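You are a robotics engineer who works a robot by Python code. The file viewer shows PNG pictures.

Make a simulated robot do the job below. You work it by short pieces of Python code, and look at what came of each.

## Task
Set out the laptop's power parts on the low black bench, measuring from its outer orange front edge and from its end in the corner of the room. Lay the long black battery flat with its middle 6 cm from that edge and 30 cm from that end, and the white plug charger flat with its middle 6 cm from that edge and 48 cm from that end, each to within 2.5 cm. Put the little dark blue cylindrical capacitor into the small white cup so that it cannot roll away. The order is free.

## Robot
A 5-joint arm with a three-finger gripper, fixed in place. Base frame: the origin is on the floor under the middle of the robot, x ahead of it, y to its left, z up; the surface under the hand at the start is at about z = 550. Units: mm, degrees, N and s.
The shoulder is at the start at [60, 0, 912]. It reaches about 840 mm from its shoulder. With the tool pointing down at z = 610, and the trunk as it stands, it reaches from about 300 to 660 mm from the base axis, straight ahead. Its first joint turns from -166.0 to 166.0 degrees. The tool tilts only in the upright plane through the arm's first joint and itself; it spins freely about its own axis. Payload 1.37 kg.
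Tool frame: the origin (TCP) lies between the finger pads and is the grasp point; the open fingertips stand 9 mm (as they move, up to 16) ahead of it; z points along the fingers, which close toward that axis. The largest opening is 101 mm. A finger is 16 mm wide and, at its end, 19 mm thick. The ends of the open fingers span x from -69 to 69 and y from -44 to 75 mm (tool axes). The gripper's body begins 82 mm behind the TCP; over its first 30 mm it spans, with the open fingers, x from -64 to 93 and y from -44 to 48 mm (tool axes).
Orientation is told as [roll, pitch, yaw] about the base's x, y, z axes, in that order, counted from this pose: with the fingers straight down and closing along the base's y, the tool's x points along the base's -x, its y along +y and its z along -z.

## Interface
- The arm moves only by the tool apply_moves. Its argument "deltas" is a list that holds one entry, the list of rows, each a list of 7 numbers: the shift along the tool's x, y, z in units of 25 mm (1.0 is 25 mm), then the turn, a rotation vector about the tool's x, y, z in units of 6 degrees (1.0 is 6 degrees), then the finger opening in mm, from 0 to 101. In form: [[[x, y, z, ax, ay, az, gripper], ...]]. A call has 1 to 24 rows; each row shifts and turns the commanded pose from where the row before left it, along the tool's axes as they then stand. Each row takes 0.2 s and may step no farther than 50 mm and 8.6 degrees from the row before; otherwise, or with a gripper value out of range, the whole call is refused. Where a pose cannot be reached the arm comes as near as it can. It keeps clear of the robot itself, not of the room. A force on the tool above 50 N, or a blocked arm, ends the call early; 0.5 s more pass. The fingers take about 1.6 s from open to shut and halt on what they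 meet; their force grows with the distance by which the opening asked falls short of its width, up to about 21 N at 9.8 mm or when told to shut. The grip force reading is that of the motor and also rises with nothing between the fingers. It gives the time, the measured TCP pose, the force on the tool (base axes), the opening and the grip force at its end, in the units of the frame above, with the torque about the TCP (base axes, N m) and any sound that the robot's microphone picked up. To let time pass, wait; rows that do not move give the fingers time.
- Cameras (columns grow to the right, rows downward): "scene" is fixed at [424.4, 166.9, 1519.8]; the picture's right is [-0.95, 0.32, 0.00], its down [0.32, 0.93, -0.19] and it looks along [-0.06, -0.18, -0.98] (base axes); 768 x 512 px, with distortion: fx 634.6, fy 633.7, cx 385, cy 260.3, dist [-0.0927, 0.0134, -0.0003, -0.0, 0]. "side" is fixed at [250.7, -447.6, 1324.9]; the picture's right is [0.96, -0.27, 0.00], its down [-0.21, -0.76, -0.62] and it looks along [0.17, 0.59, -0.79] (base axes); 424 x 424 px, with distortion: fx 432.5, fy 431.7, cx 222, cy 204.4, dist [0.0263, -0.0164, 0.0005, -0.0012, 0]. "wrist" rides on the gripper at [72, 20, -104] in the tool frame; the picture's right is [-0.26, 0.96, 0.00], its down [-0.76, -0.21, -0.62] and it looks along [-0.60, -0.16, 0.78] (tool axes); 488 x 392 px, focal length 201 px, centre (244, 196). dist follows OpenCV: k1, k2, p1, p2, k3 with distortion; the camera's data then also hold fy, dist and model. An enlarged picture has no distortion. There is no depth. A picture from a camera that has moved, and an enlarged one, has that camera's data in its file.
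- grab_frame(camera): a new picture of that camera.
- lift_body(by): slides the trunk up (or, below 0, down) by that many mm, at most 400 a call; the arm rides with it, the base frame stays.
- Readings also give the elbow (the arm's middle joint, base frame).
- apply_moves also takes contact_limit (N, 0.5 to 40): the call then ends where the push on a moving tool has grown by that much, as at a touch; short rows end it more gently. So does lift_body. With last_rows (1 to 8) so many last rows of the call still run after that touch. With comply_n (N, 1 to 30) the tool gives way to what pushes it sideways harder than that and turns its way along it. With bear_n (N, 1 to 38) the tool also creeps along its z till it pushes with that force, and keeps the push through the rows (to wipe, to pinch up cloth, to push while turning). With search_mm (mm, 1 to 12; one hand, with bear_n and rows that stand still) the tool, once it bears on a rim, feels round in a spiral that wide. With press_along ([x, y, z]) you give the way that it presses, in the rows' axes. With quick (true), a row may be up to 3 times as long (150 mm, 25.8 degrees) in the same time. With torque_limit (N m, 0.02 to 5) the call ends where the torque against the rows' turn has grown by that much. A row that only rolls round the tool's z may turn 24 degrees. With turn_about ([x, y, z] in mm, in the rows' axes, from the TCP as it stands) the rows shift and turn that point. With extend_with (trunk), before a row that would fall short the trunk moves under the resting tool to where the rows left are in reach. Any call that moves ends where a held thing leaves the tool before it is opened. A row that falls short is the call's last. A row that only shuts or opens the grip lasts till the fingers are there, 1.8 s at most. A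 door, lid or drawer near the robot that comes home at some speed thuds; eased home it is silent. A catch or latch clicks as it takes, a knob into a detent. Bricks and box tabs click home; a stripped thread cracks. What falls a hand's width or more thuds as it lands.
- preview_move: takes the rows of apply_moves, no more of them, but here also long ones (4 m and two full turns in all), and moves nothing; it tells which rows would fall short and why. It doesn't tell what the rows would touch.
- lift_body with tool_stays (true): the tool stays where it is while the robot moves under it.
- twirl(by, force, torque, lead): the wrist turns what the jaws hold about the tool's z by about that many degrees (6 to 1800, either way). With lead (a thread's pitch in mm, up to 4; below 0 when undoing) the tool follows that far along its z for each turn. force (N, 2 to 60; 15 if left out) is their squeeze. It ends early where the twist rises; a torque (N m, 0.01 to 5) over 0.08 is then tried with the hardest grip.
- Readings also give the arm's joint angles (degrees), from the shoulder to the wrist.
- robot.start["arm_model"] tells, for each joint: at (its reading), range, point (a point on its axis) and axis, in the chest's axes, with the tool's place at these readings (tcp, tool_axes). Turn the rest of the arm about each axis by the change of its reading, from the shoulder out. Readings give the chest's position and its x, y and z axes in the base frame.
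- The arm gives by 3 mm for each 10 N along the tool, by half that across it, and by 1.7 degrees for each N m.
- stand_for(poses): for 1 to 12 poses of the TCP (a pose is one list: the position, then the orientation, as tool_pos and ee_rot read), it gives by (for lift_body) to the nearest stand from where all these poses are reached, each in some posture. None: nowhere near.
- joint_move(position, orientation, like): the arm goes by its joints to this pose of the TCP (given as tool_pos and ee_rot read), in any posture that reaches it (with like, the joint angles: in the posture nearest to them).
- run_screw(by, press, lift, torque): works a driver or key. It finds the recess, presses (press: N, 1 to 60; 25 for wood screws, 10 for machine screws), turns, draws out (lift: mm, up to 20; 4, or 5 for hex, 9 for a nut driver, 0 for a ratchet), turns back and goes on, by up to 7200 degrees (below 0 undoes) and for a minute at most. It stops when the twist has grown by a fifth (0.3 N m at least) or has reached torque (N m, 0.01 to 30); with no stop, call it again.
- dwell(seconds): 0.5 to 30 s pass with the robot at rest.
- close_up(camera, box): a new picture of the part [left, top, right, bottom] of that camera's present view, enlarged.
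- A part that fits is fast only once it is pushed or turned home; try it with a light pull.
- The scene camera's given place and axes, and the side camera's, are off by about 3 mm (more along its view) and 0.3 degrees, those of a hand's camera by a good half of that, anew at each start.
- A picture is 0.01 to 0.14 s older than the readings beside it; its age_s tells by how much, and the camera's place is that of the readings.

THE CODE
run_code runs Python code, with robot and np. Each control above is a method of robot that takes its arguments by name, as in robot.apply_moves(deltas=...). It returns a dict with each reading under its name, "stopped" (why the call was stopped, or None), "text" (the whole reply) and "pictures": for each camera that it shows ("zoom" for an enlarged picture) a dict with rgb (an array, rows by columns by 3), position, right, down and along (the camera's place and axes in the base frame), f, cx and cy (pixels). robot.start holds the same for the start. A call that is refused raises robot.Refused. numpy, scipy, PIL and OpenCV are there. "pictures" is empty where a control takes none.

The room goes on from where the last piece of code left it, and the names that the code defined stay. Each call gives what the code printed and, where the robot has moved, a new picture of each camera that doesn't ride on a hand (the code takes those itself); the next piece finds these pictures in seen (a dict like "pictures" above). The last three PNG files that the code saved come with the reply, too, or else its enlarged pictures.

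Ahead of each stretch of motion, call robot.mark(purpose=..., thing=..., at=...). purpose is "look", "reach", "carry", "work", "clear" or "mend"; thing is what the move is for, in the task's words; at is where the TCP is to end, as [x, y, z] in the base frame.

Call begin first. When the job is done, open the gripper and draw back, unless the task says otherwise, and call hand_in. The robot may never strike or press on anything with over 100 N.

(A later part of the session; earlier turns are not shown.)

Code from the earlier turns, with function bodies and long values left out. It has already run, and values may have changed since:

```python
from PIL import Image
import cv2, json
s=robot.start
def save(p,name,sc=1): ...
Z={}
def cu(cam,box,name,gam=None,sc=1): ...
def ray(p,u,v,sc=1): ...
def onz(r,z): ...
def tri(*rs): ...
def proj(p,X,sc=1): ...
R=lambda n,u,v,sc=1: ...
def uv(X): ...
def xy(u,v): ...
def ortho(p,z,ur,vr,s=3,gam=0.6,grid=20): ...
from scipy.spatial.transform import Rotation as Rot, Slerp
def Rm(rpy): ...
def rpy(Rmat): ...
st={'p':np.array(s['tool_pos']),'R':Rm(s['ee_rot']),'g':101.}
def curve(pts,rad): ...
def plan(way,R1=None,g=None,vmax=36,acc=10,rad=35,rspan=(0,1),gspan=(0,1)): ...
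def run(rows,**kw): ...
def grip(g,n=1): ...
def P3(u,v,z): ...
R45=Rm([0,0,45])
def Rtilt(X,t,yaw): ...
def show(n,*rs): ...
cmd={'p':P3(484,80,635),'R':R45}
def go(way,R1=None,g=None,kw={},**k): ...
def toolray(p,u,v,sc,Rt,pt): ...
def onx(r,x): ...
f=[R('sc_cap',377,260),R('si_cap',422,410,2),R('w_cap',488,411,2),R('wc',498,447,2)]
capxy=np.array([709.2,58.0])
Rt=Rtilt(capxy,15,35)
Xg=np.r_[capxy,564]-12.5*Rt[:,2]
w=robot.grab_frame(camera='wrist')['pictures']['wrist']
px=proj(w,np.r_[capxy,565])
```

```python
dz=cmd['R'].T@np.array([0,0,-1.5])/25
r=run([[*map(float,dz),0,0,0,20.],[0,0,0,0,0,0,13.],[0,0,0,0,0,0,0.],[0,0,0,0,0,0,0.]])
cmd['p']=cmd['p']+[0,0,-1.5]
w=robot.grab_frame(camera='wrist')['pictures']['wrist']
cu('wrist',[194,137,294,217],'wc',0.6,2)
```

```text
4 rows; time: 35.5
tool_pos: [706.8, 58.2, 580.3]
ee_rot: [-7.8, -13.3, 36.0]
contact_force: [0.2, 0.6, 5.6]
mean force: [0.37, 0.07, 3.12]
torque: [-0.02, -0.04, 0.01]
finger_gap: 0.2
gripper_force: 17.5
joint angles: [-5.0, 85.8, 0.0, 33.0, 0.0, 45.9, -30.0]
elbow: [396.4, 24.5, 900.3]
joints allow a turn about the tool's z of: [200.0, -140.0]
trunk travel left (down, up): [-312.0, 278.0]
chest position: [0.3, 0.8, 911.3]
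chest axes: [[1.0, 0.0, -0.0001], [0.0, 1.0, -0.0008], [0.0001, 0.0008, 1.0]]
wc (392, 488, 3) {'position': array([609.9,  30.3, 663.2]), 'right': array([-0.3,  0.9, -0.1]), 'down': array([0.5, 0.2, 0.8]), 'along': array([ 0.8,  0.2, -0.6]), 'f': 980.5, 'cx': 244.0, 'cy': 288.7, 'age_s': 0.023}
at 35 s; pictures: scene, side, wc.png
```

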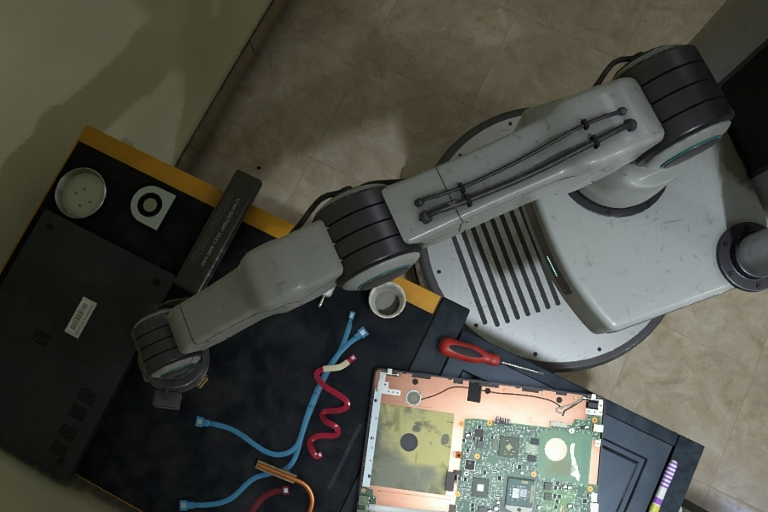

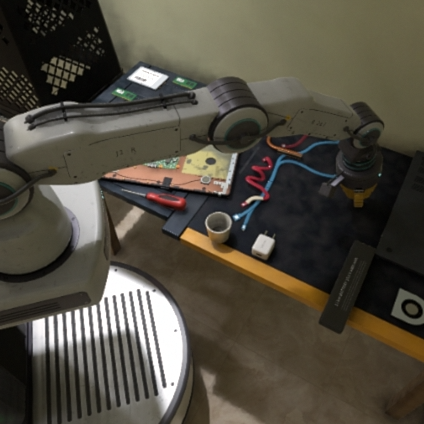

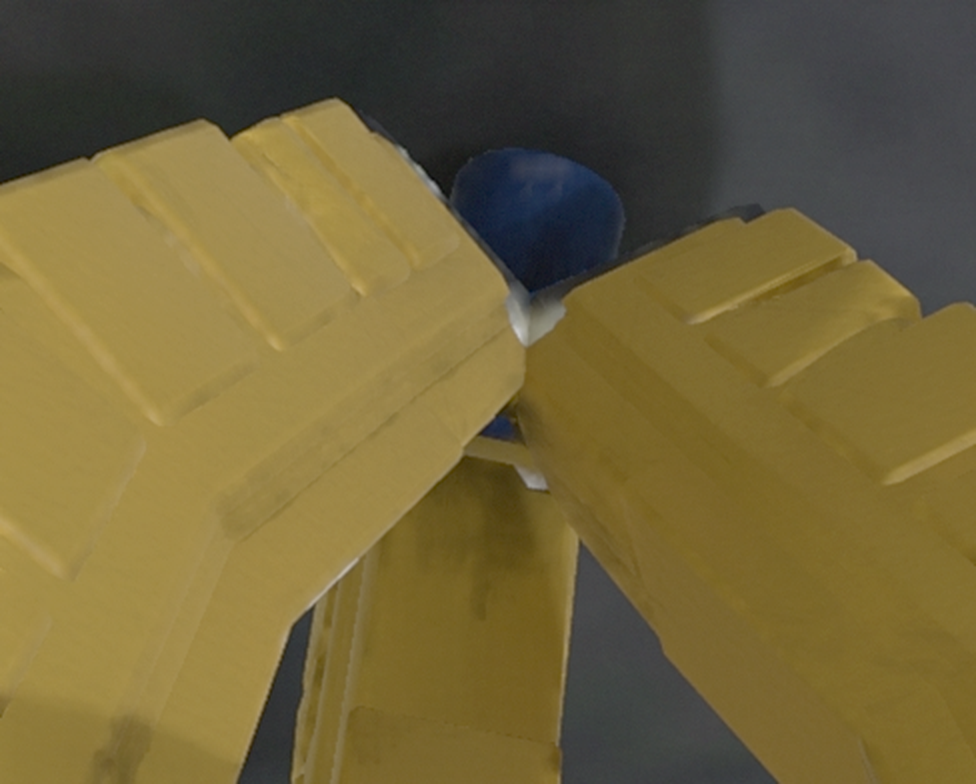

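```python
p=cu('wrist',[214,145,284,205],'wc',0.5,2)
im=cv2.cvtColor(cv2.imread('wc.png'),cv2.COLOR_BGR2RGB)
th=np.linspace(0,2*np.pi,40)
for z in (551.5,571.5):
    pts=proj(p,np.c_[708.3+6.4*np.cos(th),57.9+6.4*np.sin(th),np.full(40,z)],2).T
    cv2.polylines(im,[pts.astype(np.int32)],True,(0,255,0),1)
for zz in (0,5,10,15,20,25,30):
    q=proj(p,st['p']+zz*st['R'][:,2],2).astype(int); cv2.circle(im,tuple(map(int,q)),3,(255,0,0),-1); cv2.putText(im,str(zz),(int(q[0])+5,int(q[1])),0,.5,(255,0,0),1)
Image.fromarray(im).save('wc.png')
print(st['R'].T@(np.array([708.3,57.9,571.5])-st['p']))
cu('side',[323,153,395,225],'si2',0.5,2)
cu('scene',[130,325,230,415],'sc2',0.5,1)
```

```text
wc (392, 488, 3) {'position': array([609.9,  30.3, 663.2]), 'right': array([-0.3,  0.9, -0.1]), 'down': array([0.5, 0.2, 0.8]), 'along': array([ 0.8,  0.2, -0.6]), 'f': 1312.7, 'cx': 211.3, 'cy': 333.2, 'age_s': 0.023}
[1.  0.1 8.9]
si2 (424, 424, 3) {'position': array([ 250.7, -447.6, 1324.9]), 'right': array([ 1. , -0.3,  0. ]), 'down': array([-0.2, -0.8, -0.6]), 'along': array([ 0.2,  0.6, -0.8]), 'f': 2545.1, 'cx': -592.7, 'cy': 302.7, 'age_s': 0.081}
sc2 (512, 768, 3) {'position': array([ 424.4,  166.9, 1519.8]), 'right': array([-0.9,  0.3,  0. ]), 'down': array([ 0.3,  0.9, -0.2]), 'along': array([-0.1, -0.2, -1. ]), 'f': 3492.8, 'cx': 1529.9, 'cy': -358.9, 'age_s': 0.044}
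at 35 s; pictures: wc.png, si2.png, sc2.png
```

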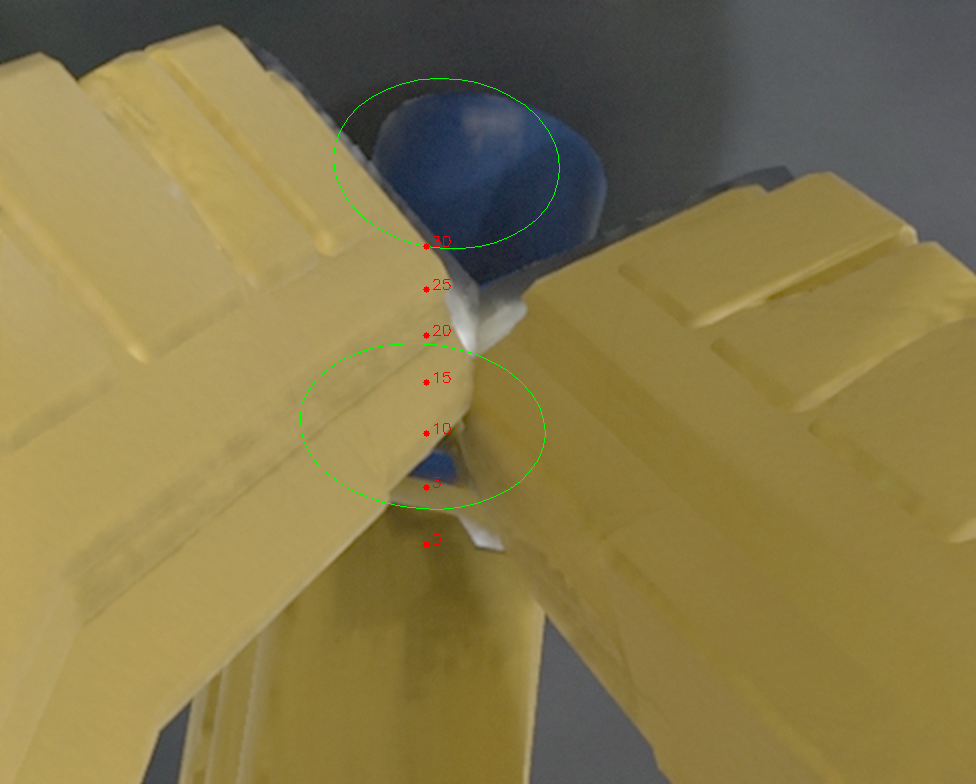

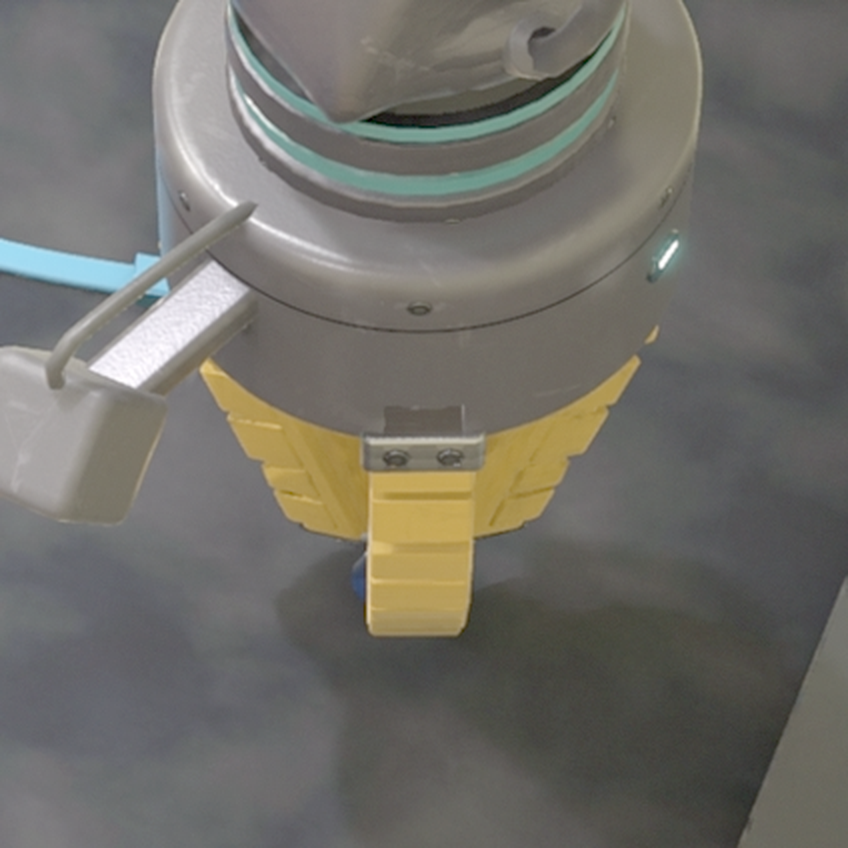

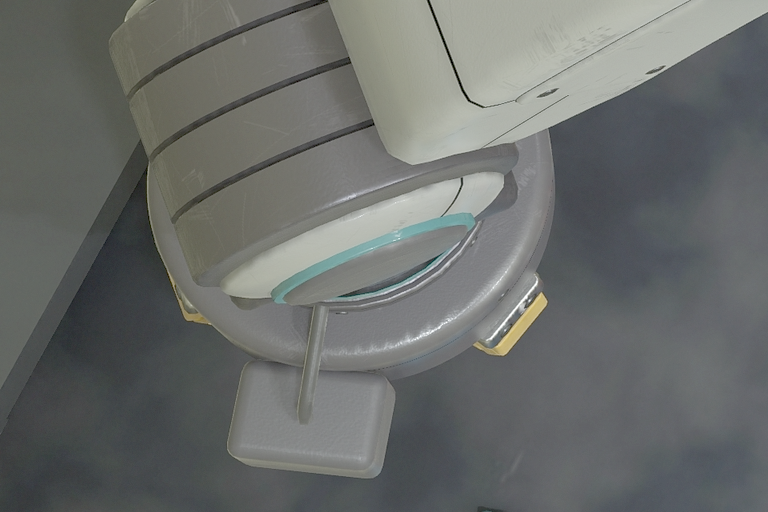

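```python
Rs0=Rm(s['ee_rot']);p0=np.array(s['tool_pos'])
def tl(x,Rr,pp): t=Rr.T@(x[0]-pp); return t,round(float(np.hypot(*t[:2])),1),x[1]
print('open +y outer',tl(tri(R('sc_grip',607,611,1.3),R('w_f2',597,78,2)),Rs0,p0))
print('open f1 outer',tl(tri(R('si_f1',230,657,2),R('w_f1',413,67,2)),Rs0,p0))
x=tri(R('si2',369,630,2),R('wc',225,28,2)); print('shut f1 outer',x[0],tl(x,st['R'],st['p']))
for xx in (7,8,9):
  print(xx,[onx(toolray(Z['wc'],*a,2,st['R'],st['p']),xx)[1:] for a in [(474,358),(525,292),(828,174),(780,168),(912,230)]])
# earlier picture, gap 28
pw=dict(Z['wc']); pw.update(f=980.5,cx=248.9,cy=288.7)
for xx in (7,8,9):
  print(28,xx,[onx(toolray(pw,*a,2,st['R'],st['p']),xx)[1:] for a in [(725,285),(780,228),(965,158)]])
w=robot.grab_frame(camera='wrist')['pictures']['wrist']
cu('wrist',[170,120,390,290],'wc2',0.6,2)
```

```text
open +y outer (array([10. , 77.2, -8.9]), 77.8, [1.1, 1.1])
open f1 outer (array([ 71.6, -32.3,  -4.9]), 78.6, [1.0, 1.0])
shut f1 outer [692.6  42.1 565.3] (array([23.8, -3.3, 10.3]), 24.1, [0.5, 0.5])
7 [array([4.4, 4.7]), array([7.1, 9.8]), array([23.1, 14.4]), array([20.9, 16.2]), array([26.4,  7. ])]
8 [array([4.6, 3. ]), array([7.3, 8.1]), array([23.1, 12.6]), array([20.8, 14.4]), array([26.3,  5.3])]
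9 [array([4.8, 1.3]), array([7.5, 6.3]), array([23.1, 10.8]), array([20.8, 12.5]), array([26.2,  3.6])]
28 7 [array([17.2,  6.9]), array([21.5, 12.6]), array([34.6, 16.1])]
28 8 [array([17.3,  5.2]), array([21.5, 10.8]), array([34.4, 14.2])]
28 9 [array([17.3,  3.5]), array([21.5,  9. ]), array([34.2, 12.4])]
wc2 (392, 488, 3) {'position': array([609.9,  30.3, 663.2]), 'right': array([-0.3,  0.9, -0.1]), 'down': array([0.5, 0.2, 0.8]), 'along': array([ 0.8,  0.2, -0.6]), 'f': 445.7, 'cx': 164.1, 'cy': 176.0, 'age_s': 0.023}
at 35 s; pictures: wc2.png
```

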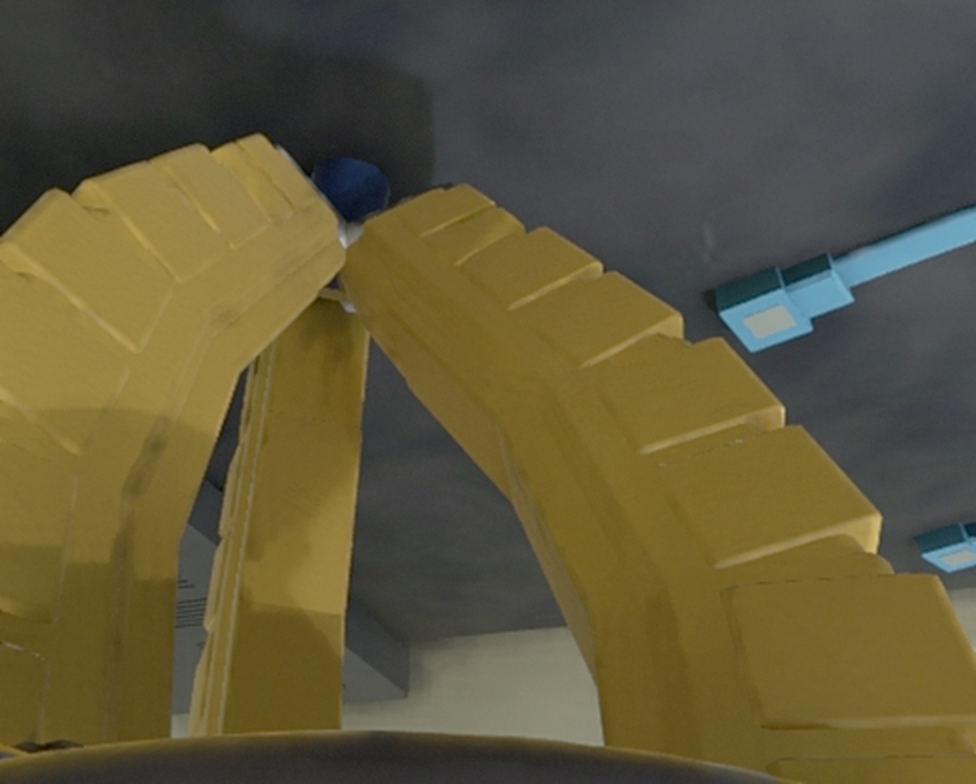

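```python
robot.mark(purpose='mend',thing='dark blue capacitor',at=[708.,58.,570.])
r=grip(20,2)
def capview(c=(708.3,57.9)):
    robot.grab_frame(camera='wrist')
    p=cu('wrist',[214,150,284,215],'wc',0.5,2)
    im=cv2.cvtColor(cv2.imread('wc.png'),cv2.COLOR_BGR2RGB)
    for z in (551.5,571.5):
        pts=proj(p,np.c_[c[0]+6.4*np.cos(th),c[1]+6.4*np.sin(th),np.full(40,z)],2).T
        cv2.polylines(im,[pts.astype(np.int32)],True,(0,255,0),1)
    for zz in (0,5,10,20):
        q=proj(p,st['p']+zz*st['R'][:,2],2).astype(int); cv2.circle(im,tuple(map(int,q)),3,(255,0,0),-1); cv2.putText(im,str(zz),(int(q[0])+5,int(q[1])),0,.5,(255,0,0),1)
    Image.fromarray(im).save('wc.png')
capview()
```

```text
2 rows; time: 36.8
tool_pos: [707.6, 58.4, 579.9]
ee_rot: [-7.8, -13.3, 36.0]
contact_force: [-0.3, -0.5, 0.1]
mean force: [0.04, -0.2, 1.34]
torque: [-0.02, 0.0, -0.01]
finger_gap: 19.7
gripper_force: 3.9
joint angles: [-5.0, 85.9, 0.0, 32.7, 0.0, 46.1, -30.1]
elbow: [398.9, 29.8, 903.1]
joints allow a turn about the tool's z of: [200.0, -140.0]
trunk travel left (down, up): [-312.0, 278.0]
chest position: [0.8, 0.8, 911.2]
chest axes: [[1.0, 0.0, -0.0006], [0.0, 1.0, -0.0009], [0.0006, 0.0009, 1.0]]
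wc (392, 488, 3) {'position': array([612. ,  29.4, 662.6]), 'right': array([-0.3,  0.9, -0.1]), 'down': array([0.5, 0.2, 0.8]), 'along': array([ 0.8,  0.2, -0.6]), 'f': 1211.7, 'cx': 213.8, 'cy': 277.4, 'age_s': 0.019}
at 37 s; pictures: scene, side, wc.png
```

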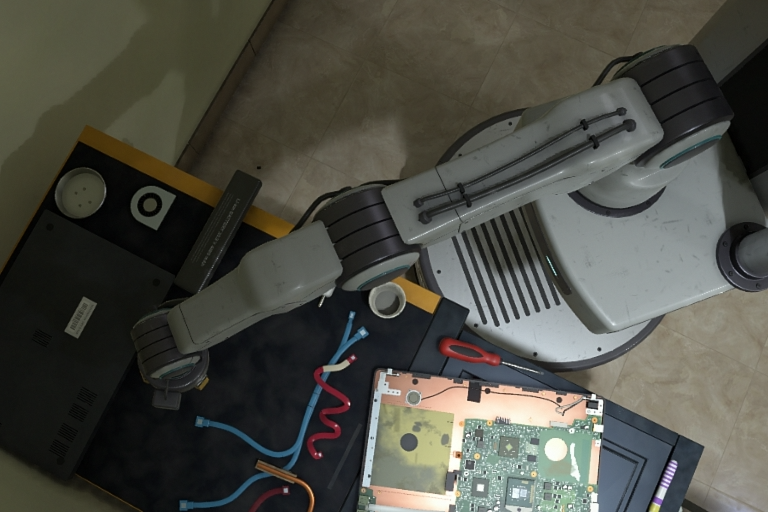

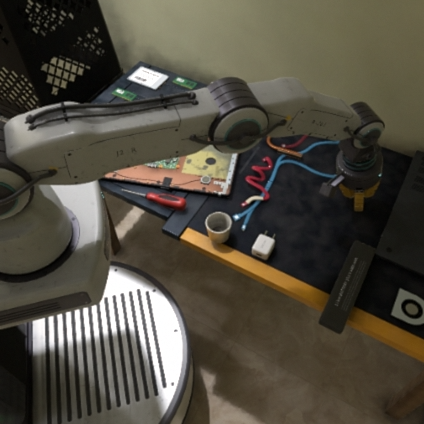

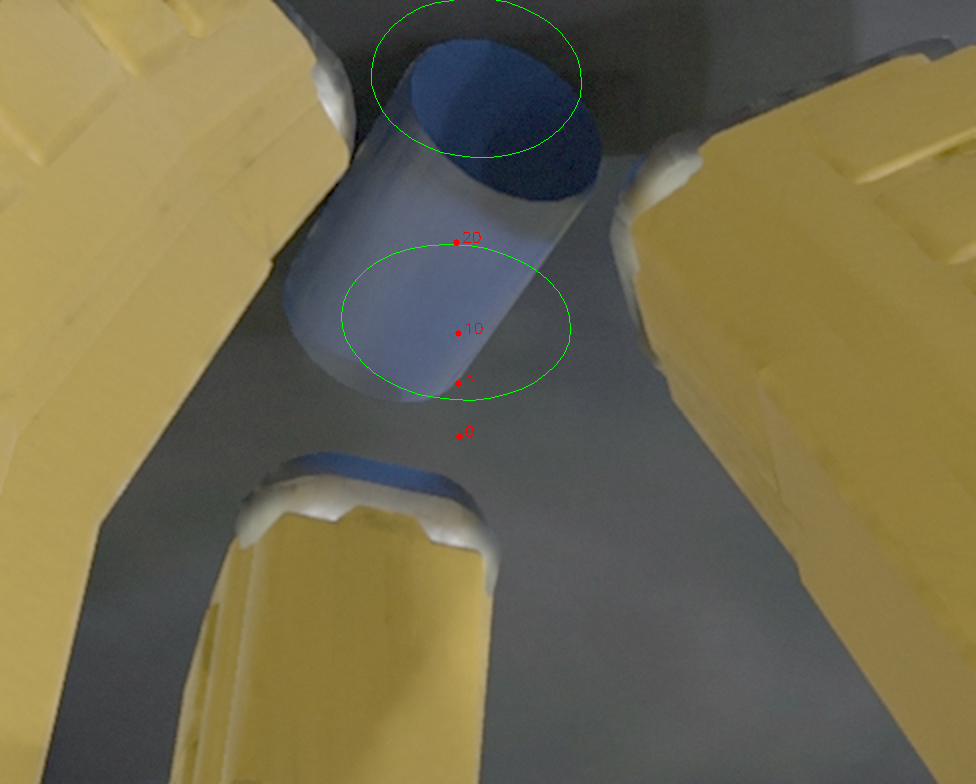

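```python
w=robot.grab_frame(camera='wrist')['pictures']['wrist']; save(w,'w3.png',2)
cu('wrist',[204,140,284,215],'wc',0.5,2)
cu('side',[323,163,395,235],'si2',0.5,2)
```

```text
wc (392, 488, 3) {'position': array([612. ,  29.4, 662.6]), 'right': array([-0.3,  0.9, -0.1]), 'down': array([0.5, 0.2, 0.8]), 'along': array([ 0.8,  0.2, -0.6]), 'f': 1050.1, 'cx': 244.0, 'cy': 292.7, 'age_s': 0.019}
si2 (424, 424, 3) {'position': array([ 250.7, -447.6, 1324.9]), 'right': array([ 1. , -0.3,  0. ]), 'down': array([-0.2, -0.8, -0.6]), 'along': array([ 0.2,  0.6, -0.8]), 'f': 2545.1, 'cx': -592.7, 'cy': 243.7, 'age_s': 0.043}
at 37 s; pictures: w3.png, wc.png, si2.png
```

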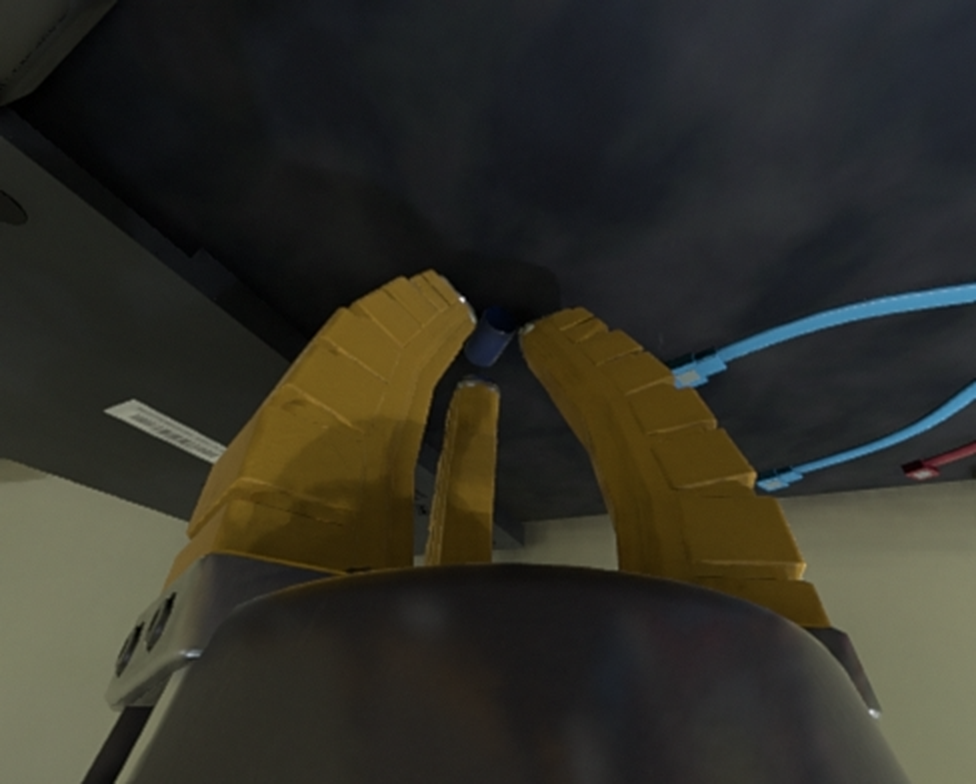

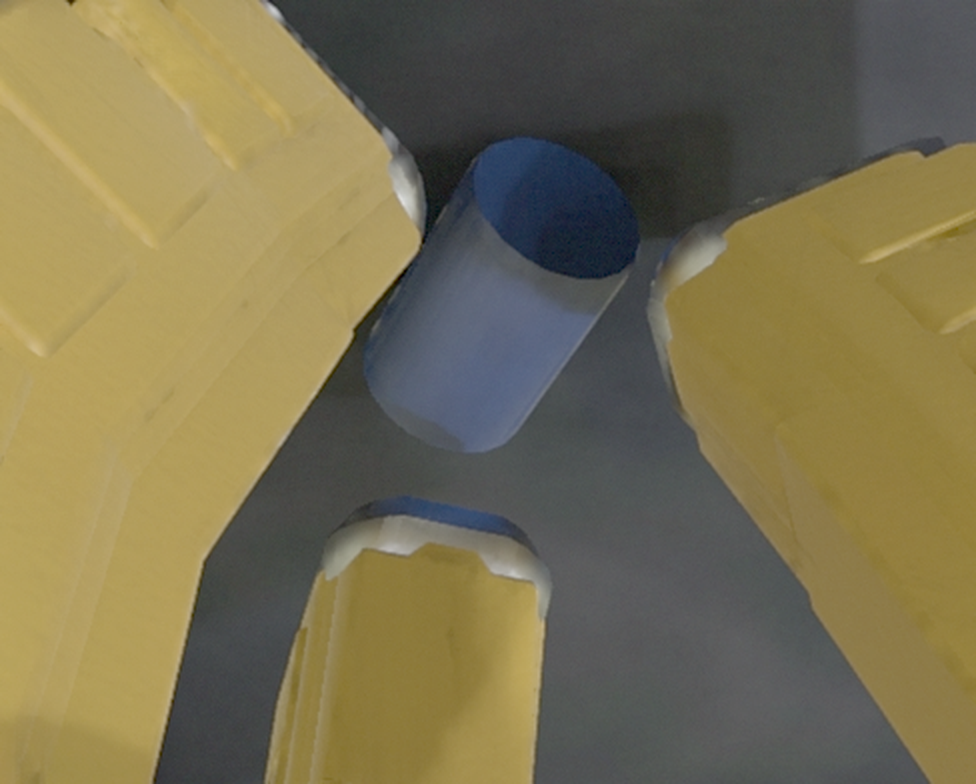

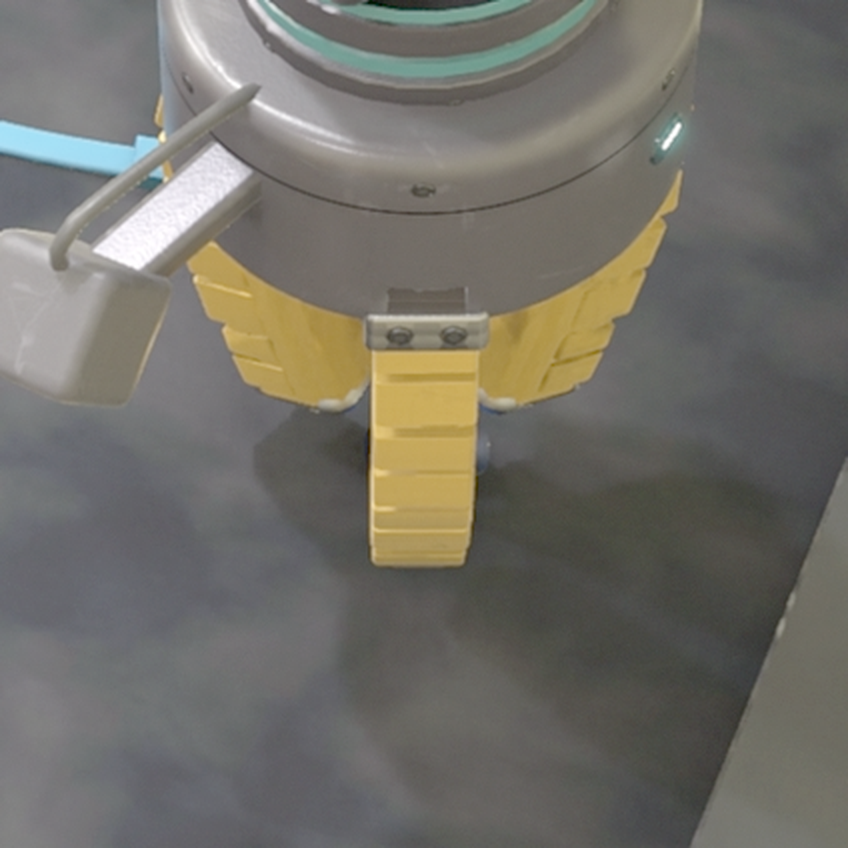

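```python
def fitcap(p,a,b,z=558.2):
    A=onz(ray(p,*a,2),z);B=onz(ray(p,*b,2),z); d=B-A
    print('ends',A,B,'len',round(np.linalg.norm(d),1),'dir',round(np.degrees(np.arctan2(d[1],d[0])),1),'mid',(A+B)/2); return A,B
def drawcap(p,A,B,name):
    im=cv2.cvtColor(cv2.imread(name),cv2.COLOR_BGR2RGB); d=(B-A)/np.linalg.norm(B-A); e=np.cross(d,[0,0,1]);e/=np.linalg.norm(e); f_=np.cross(e,d)
    for c in (A,B):
        cv2.polylines(im,[proj(p,c+6.45*(np.outer(np.cos(th),e)+np.outer(np.sin(th),f_)),2).T.astype(np.int32)],True,(0,255,0),1)
    Image.fromarray(im).save('fit.png')
A,B=fitcap(Z['wc'],(556,208),(441,388)); drawcap(Z['wc'],A,B,'wc.png')
for xx in (7,8):
  print(xx,[onx(toolray(Z['wc'],*a,2,st['R'],st['p']),xx)[1:] for a in [(668,300),(724,236),(918,152),(935,138)]])
SH=np.array([60.5,0.7])
print('radius',np.linalg.norm(A[:2]-SH),np.linalg.norm(B[:2]-SH))
st['p'],st['R']=np.array(r['tool_pos']),Rm(r['ee_rot'])
for x,t in [(678,5),(678,6),(678,7),(675,5),(675,4),(660,0),(655,0),(650,0),(640,0)]:
    X=np.array([x,57,566.]); rows=plan([st['p']+[-5,0,10],X],Rtilt(X,t,30),101)
    print(x,t,robot.preview_move(deltas=[rows])['text'])
```

```text
ends [704.6  58.8 558.2] [724.6  57.2 558.2] len 20.1 dir -4.4 mid [714.6  58.  558.2]
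7 [array([11.5,  5.4]), array([15.5, 11.4]), array([28.4, 16.1]), array([29.7, 17.4])]
8 [array([11.6,  3.7]), array([15.5,  9.6]), array([28.3, 14.3]), array([29.6, 15.5])]
radius 646.7194413498379 666.545890702756
678 5 would fall short: row 4 (row 4: the arm is stretched; short by 4.0 mm and 1.0 degrees; the last pose is in reach with the trunk moved by -50.0 mm; with extend_with the robot looks for a place from which the rows are in reach)
678 6 every row is in reach
678 7 every row is in reach
675 5 every row is in reach
675 4 would fall short: row 4 (row 4: the arm is stretched; short by 4.0 mm and 2.0 degrees; the last pose is in reach with the trunk moved by -50.0 mm; with extend_with the robot looks for a place from which the rows are in reach)
660 0 would fall short: row 4 (row 4: the arm is stretched; short by 10.0 mm and 3.0 degrees; the last pose is in reach with the trunk moved by -50.0 mm; with extend_with the robot looks for a place from which the rows are in reach)
655 0 every row is in reach
650 0 every row is in reach
640 0 every row is in reach
at 37 s; pictures: scene, side, fit.png
```

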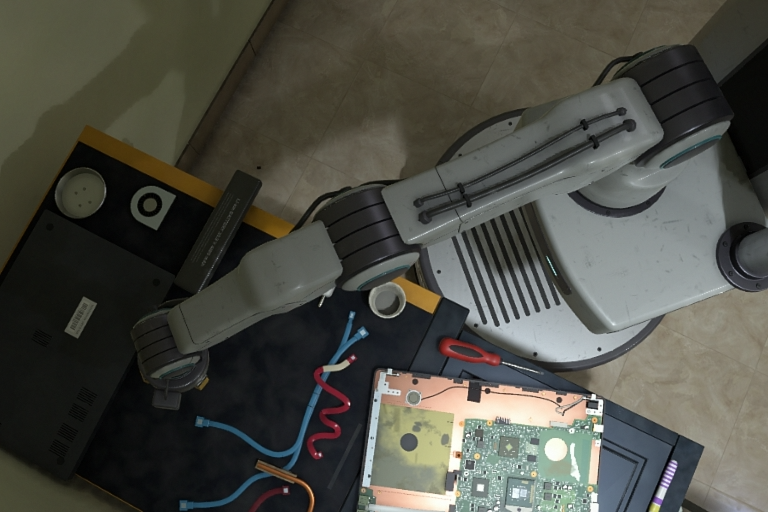

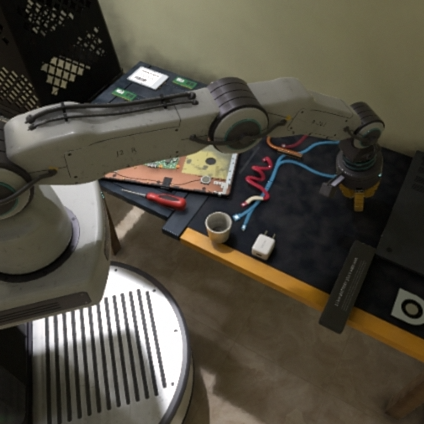

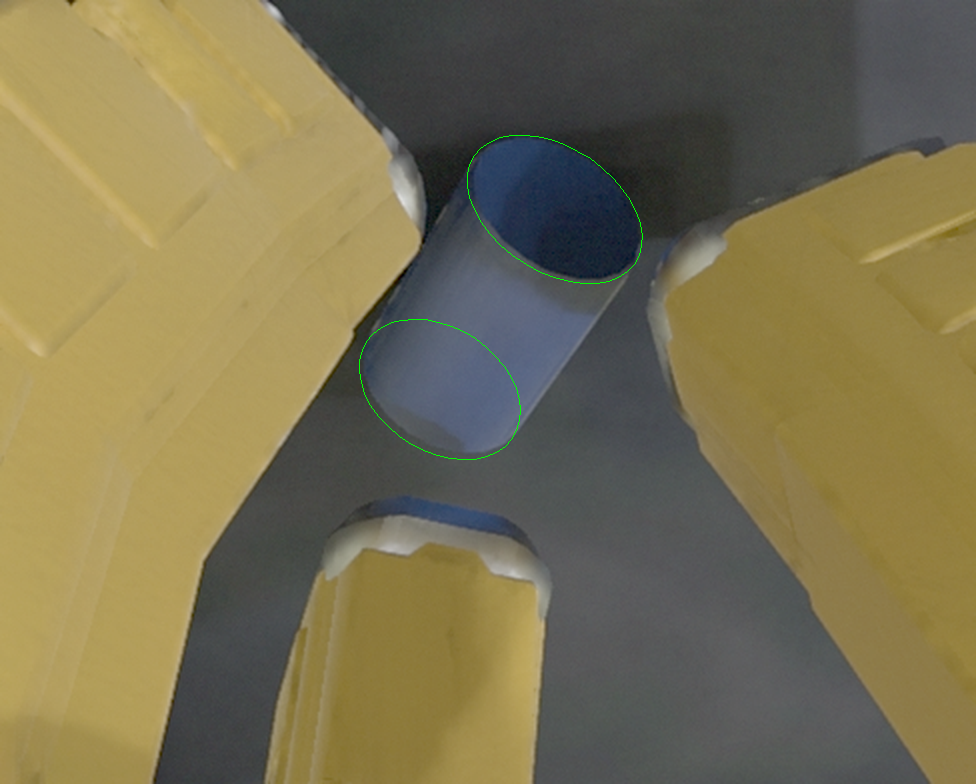

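```python
dcap=(B-A)[:2]/np.linalg.norm((B-A)[:2])
def onl(x,z): return np.r_[B[:2]+dcap*(x-B[0])/dcap[0],z]
cmd['p'],cmd['R']=st['p'],Rtilt(capxy,15.3,35)
robot.mark(purpose='mend',thing='dark blue capacitor',at=[float(x) for x in onl(670,574)])
X=onl(670,574)
r=go([onl(680,582),X],Rtilt(X,5.5,25.6),101,vmax=6,acc=4,rad=8,gspan=(0,.4))
w=robot.grab_frame(camera='wrist')['pictures']['wrist']; save(w,'w3.png',2)
px=proj(w,B); cu('wrist',[int(px[0]-50),int(px[1]-40),int(px[0]+50),int(px[1]+40)],'wc',0.5,2)
cu('side',[300,153,400,253],'si2',0.5,2)
```

```text
8 rows; time: 39.2
tool_pos: [667.5, 60.4, 569.9]
ee_rot: [-1.9, -5.0, 25.9]
contact_force: [0.2, 0.5, -0.5]
torque: [0.0, 0.03, 0.03]
finger_gap: 98.6
gripper_force: 0.1
joint angles: [-5.6, 86.9, 0.0, 30.9, 0.0, 56.8, -20.2]
elbow: [397.5, 33.2, 897.1]
joints allow a turn about the tool's z of: [190.0, -150.0]
trunk travel left (down, up): [-312.0, 278.0]
chest position: [0.8, 0.8, 911.2]
chest axes: [[1.0, 0.0, -0.0006], [0.0, 1.0, -0.0009], [0.0006, 0.0009, 1.0]]
uv [380.2 249.2] err [-2.5 -1.1 -4.1]
wc (392, 488, 3) {'position': array([584.7,  46.5, 667.1]), 'right': array([-0.2,  1. , -0. ]), 'down': array([0.7, 0.1, 0.7]), 'along': array([ 0.7,  0.1, -0.7]), 'f': 980.5, 'cx': 327.0, 'cy': 54.5, 'age_s': 0.023}
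si2 (424, 424, 3) {'position': array([ 250.7, -447.6, 1324.9]), 'right': array([ 1. , -0.3,  0. ]), 'down': array([-0.2, -0.8, -0.6]), 'along': array([ 0.2,  0.6, -0.8]), 'f': 1832.2, 'cx': -329.4, 'cy': 217.9, 'age_s': 0.081}
at 39 s; pictures: scene, side, w3.png, wc.png, si2.png
```

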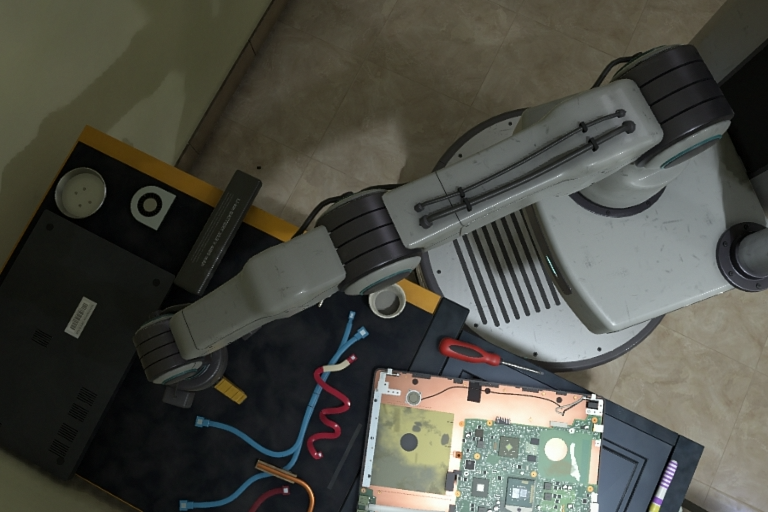

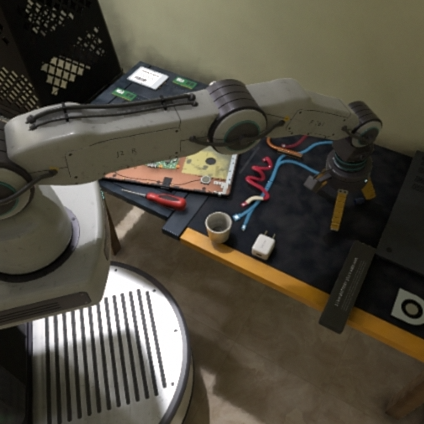

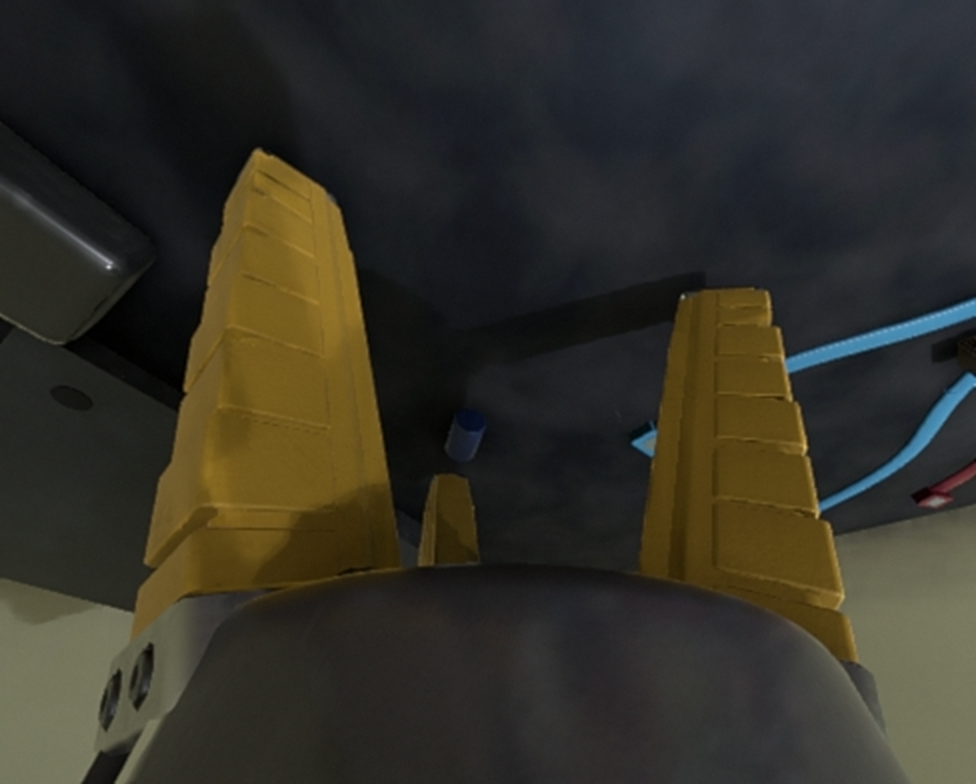

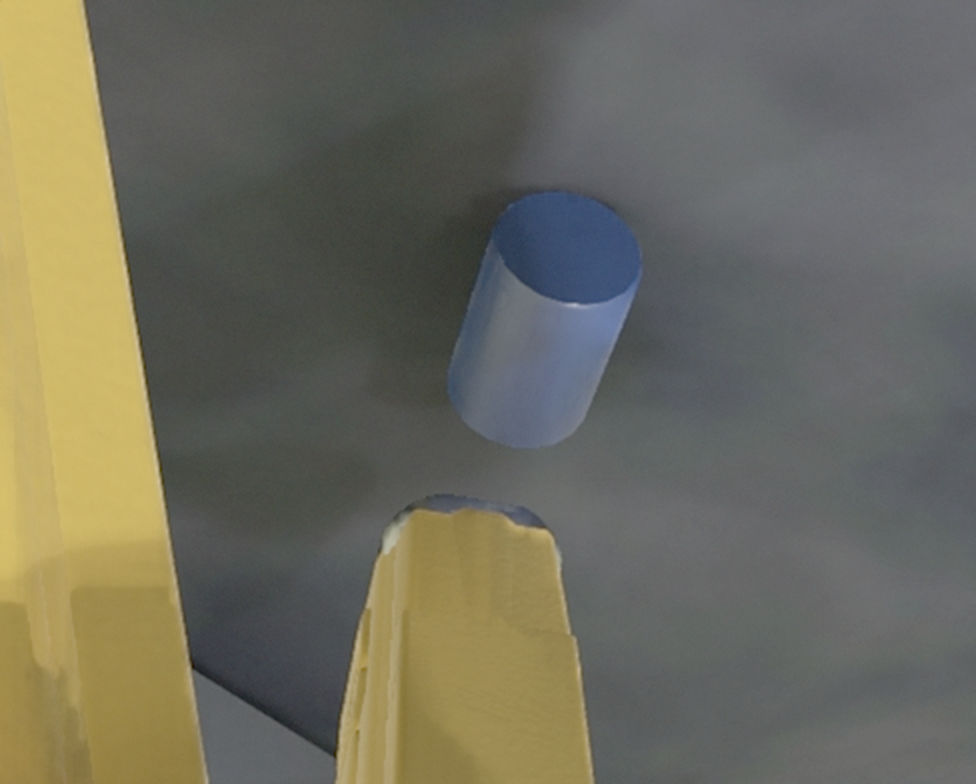

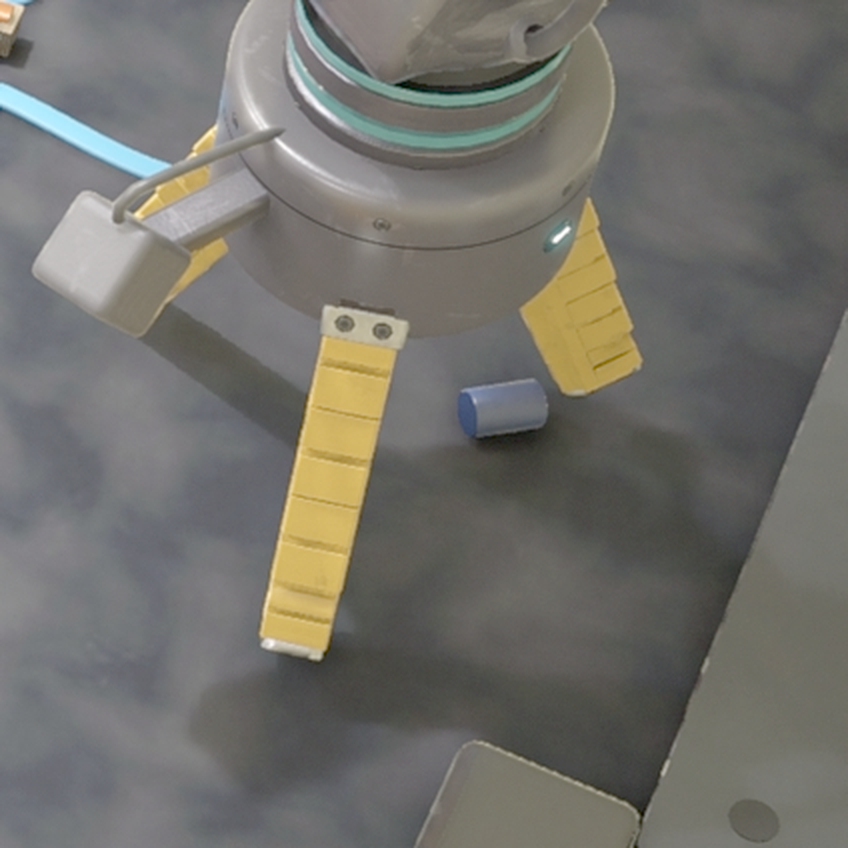

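```python
A,B=fitcap(Z['wc'],(567,248),(521,388)); drawcap(Z['wc'],A,B,'wc.png')
fitcap(Z['si2'],(468,412),(537,404))
show('near end',R('wc',567,248,2),R('si2',468,412,2))
x=tri(R('wc',392,528,2),R('si2',572,393,2)); print('tip corner',x[0],tl(x,st['R'],st['p']))
z=x[0][2]; print(onz(R('wc',470,503,2),z),onz(R('wc',385,540,2),z),onz(R('wc',557,545,2),z))
```

```text
ends [703.9  60.4 558.2] [723.   59.2 558.2] len 19.1 dir -3.6 mid [713.5  59.8 558.2]
ends [705.6  59.3 558.2] [724.7  56.9 558.2] len 19.2 dir -7.4 mid [715.2  58.1 558.2]
near end [706.9  60.8 555.7] [352.7 277.4] [0.2, 0.2]
tip corner [727.5  49.4 571.1] (array([-49.1, -35.9,   4.3]), 60.8, [0.1, 0.1])
[722.7  55.6 571.1] [729.6  49.1 571.1] [727.4  63.7 571.1]
at 39 s; pictures: fit.png
```

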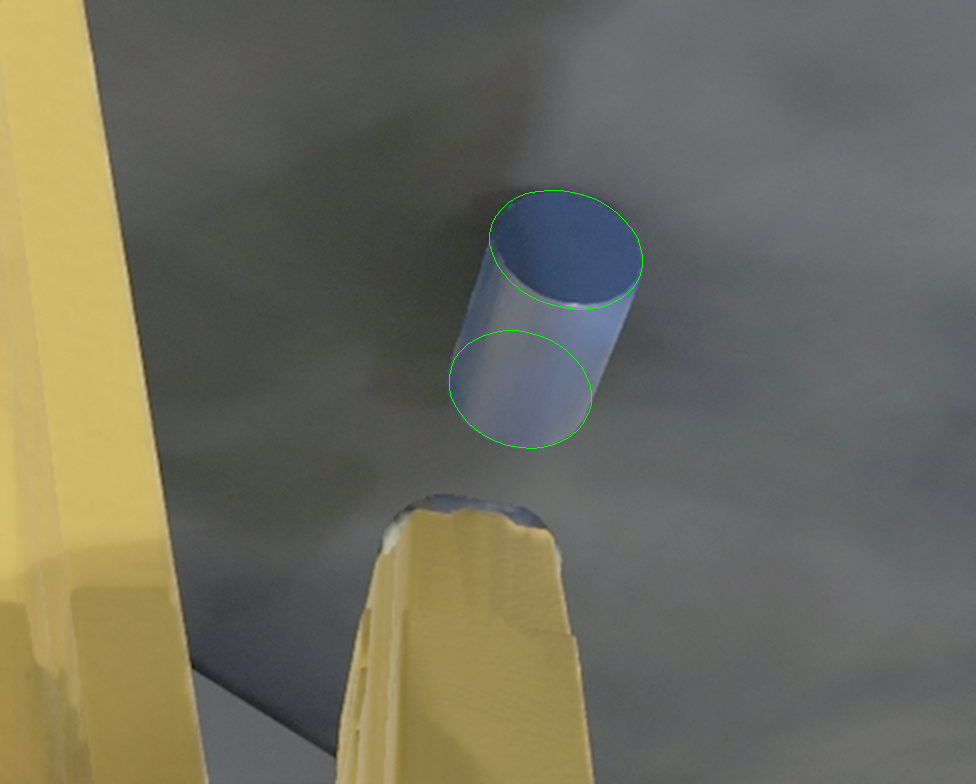

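```python
def keys(ks,**kw):
    rows=[];p=cmd['p'];Rc=cmd['R']
    for q,Rn,g in ks:
        q=np.array(q,float)
        rows.append([float(x) for x in np.r_[Rc.T@(q-p)/25,Rot.from_matrix(Rc.T@Rn).as_rotvec(degrees=True)/6,g]]);p=q;Rc=Rn
    t=robot.preview_move(deltas=[rows])['text']
    if 'every row' not in t: print(t); return None
    r=run(rows,**kw)
    if r['stopped'] is None: cmd['p'],cmd['R']=p,Rc
    else: cmd['p'],cmd['R']=st['p'],st['R']
    return r
cmd['p']=np.array([668.4,60.7,568.7]); cmd['R']=Rtilt(cmd['p'],5.2,25.6)
def K(x,z,t,g):
    X=np.array([x,59.3+(724-x)*np.tan(np.radians(4.4)),z]); return X,Rtilt(X,t,25.6),g
ks=[K(668,566.5,4.5,101),K(667.5,564.5,3.9,101),K(666,563,3.4,101),K(662,562.4,2.4,101),K(657,562,1.2,101),K(652,562.3,0,101),
    K(650,564.2,0,93),K(649,565.5,0,87),K(648,566.6,0,81),K(647.5,567.6,0,75),K(647,568.4,0,69)]
robot.mark(purpose='mend',thing='dark blue capacitor',at=[647.,65.,568.])
r=keys(ks,contact_limit=5)
w=robot.grab_frame(camera='wrist')['pictures']['wrist']; save(w,'w3.png',2)
cu('wrist',[190,160,290,240],'wc',0.5,2)
cu('side',[300,153,400,253],'si2',0.5,2)
```

```text
11 rows; time: 41.8
tool_pos: [646.3, 65.3, 569.6]
ee_rot: [-0.1, 0.0, 25.8]
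contact_force: [0.0, 0.0, -0.1]
torque: [-0.01, 0.01, -0.01]
finger_gap: 68.2
gripper_force: 1.9
joint angles: [-6.3, 87.1, 0.0, 30.3, 0.0, 62.5, -19.5]
elbow: [397.7, 37.4, 893.2]
joints allow a turn about the tool's z of: [190.0, -150.0]
trunk travel left (down, up): [-312.0, 278.0]
chest position: [0.8, 0.8, 911.3]
chest axes: [[1.0, 0.0, -0.0006], [0.0, 1.0, -0.0009], [0.0006, 0.0009, 1.0]]
wc (392, 488, 3) {'position': array([571.4,  52.3, 674.3]), 'right': array([-0.2,  1. , -0. ]), 'down': array([0.8, 0.1, 0.6]), 'along': array([ 0.6,  0.1, -0.8]), 'f': 980.5, 'cx': 263.5, 'cy': 176.5, 'age_s': 0.045}
si2 (424, 424, 3) {'position': array([ 250.7, -447.6, 1324.9]), 'right': array([ 1. , -0.3,  0. ]), 'down': array([-0.2, -0.8, -0.6]), 'along': array([ 0.2,  0.6, -0.8]), 'f': 1832.2, 'cx': -329.4, 'cy': 217.9, 'age_s': 0.07}
at 42 s; pictures: scene, side, w3.png, wc.png, si2.png
```

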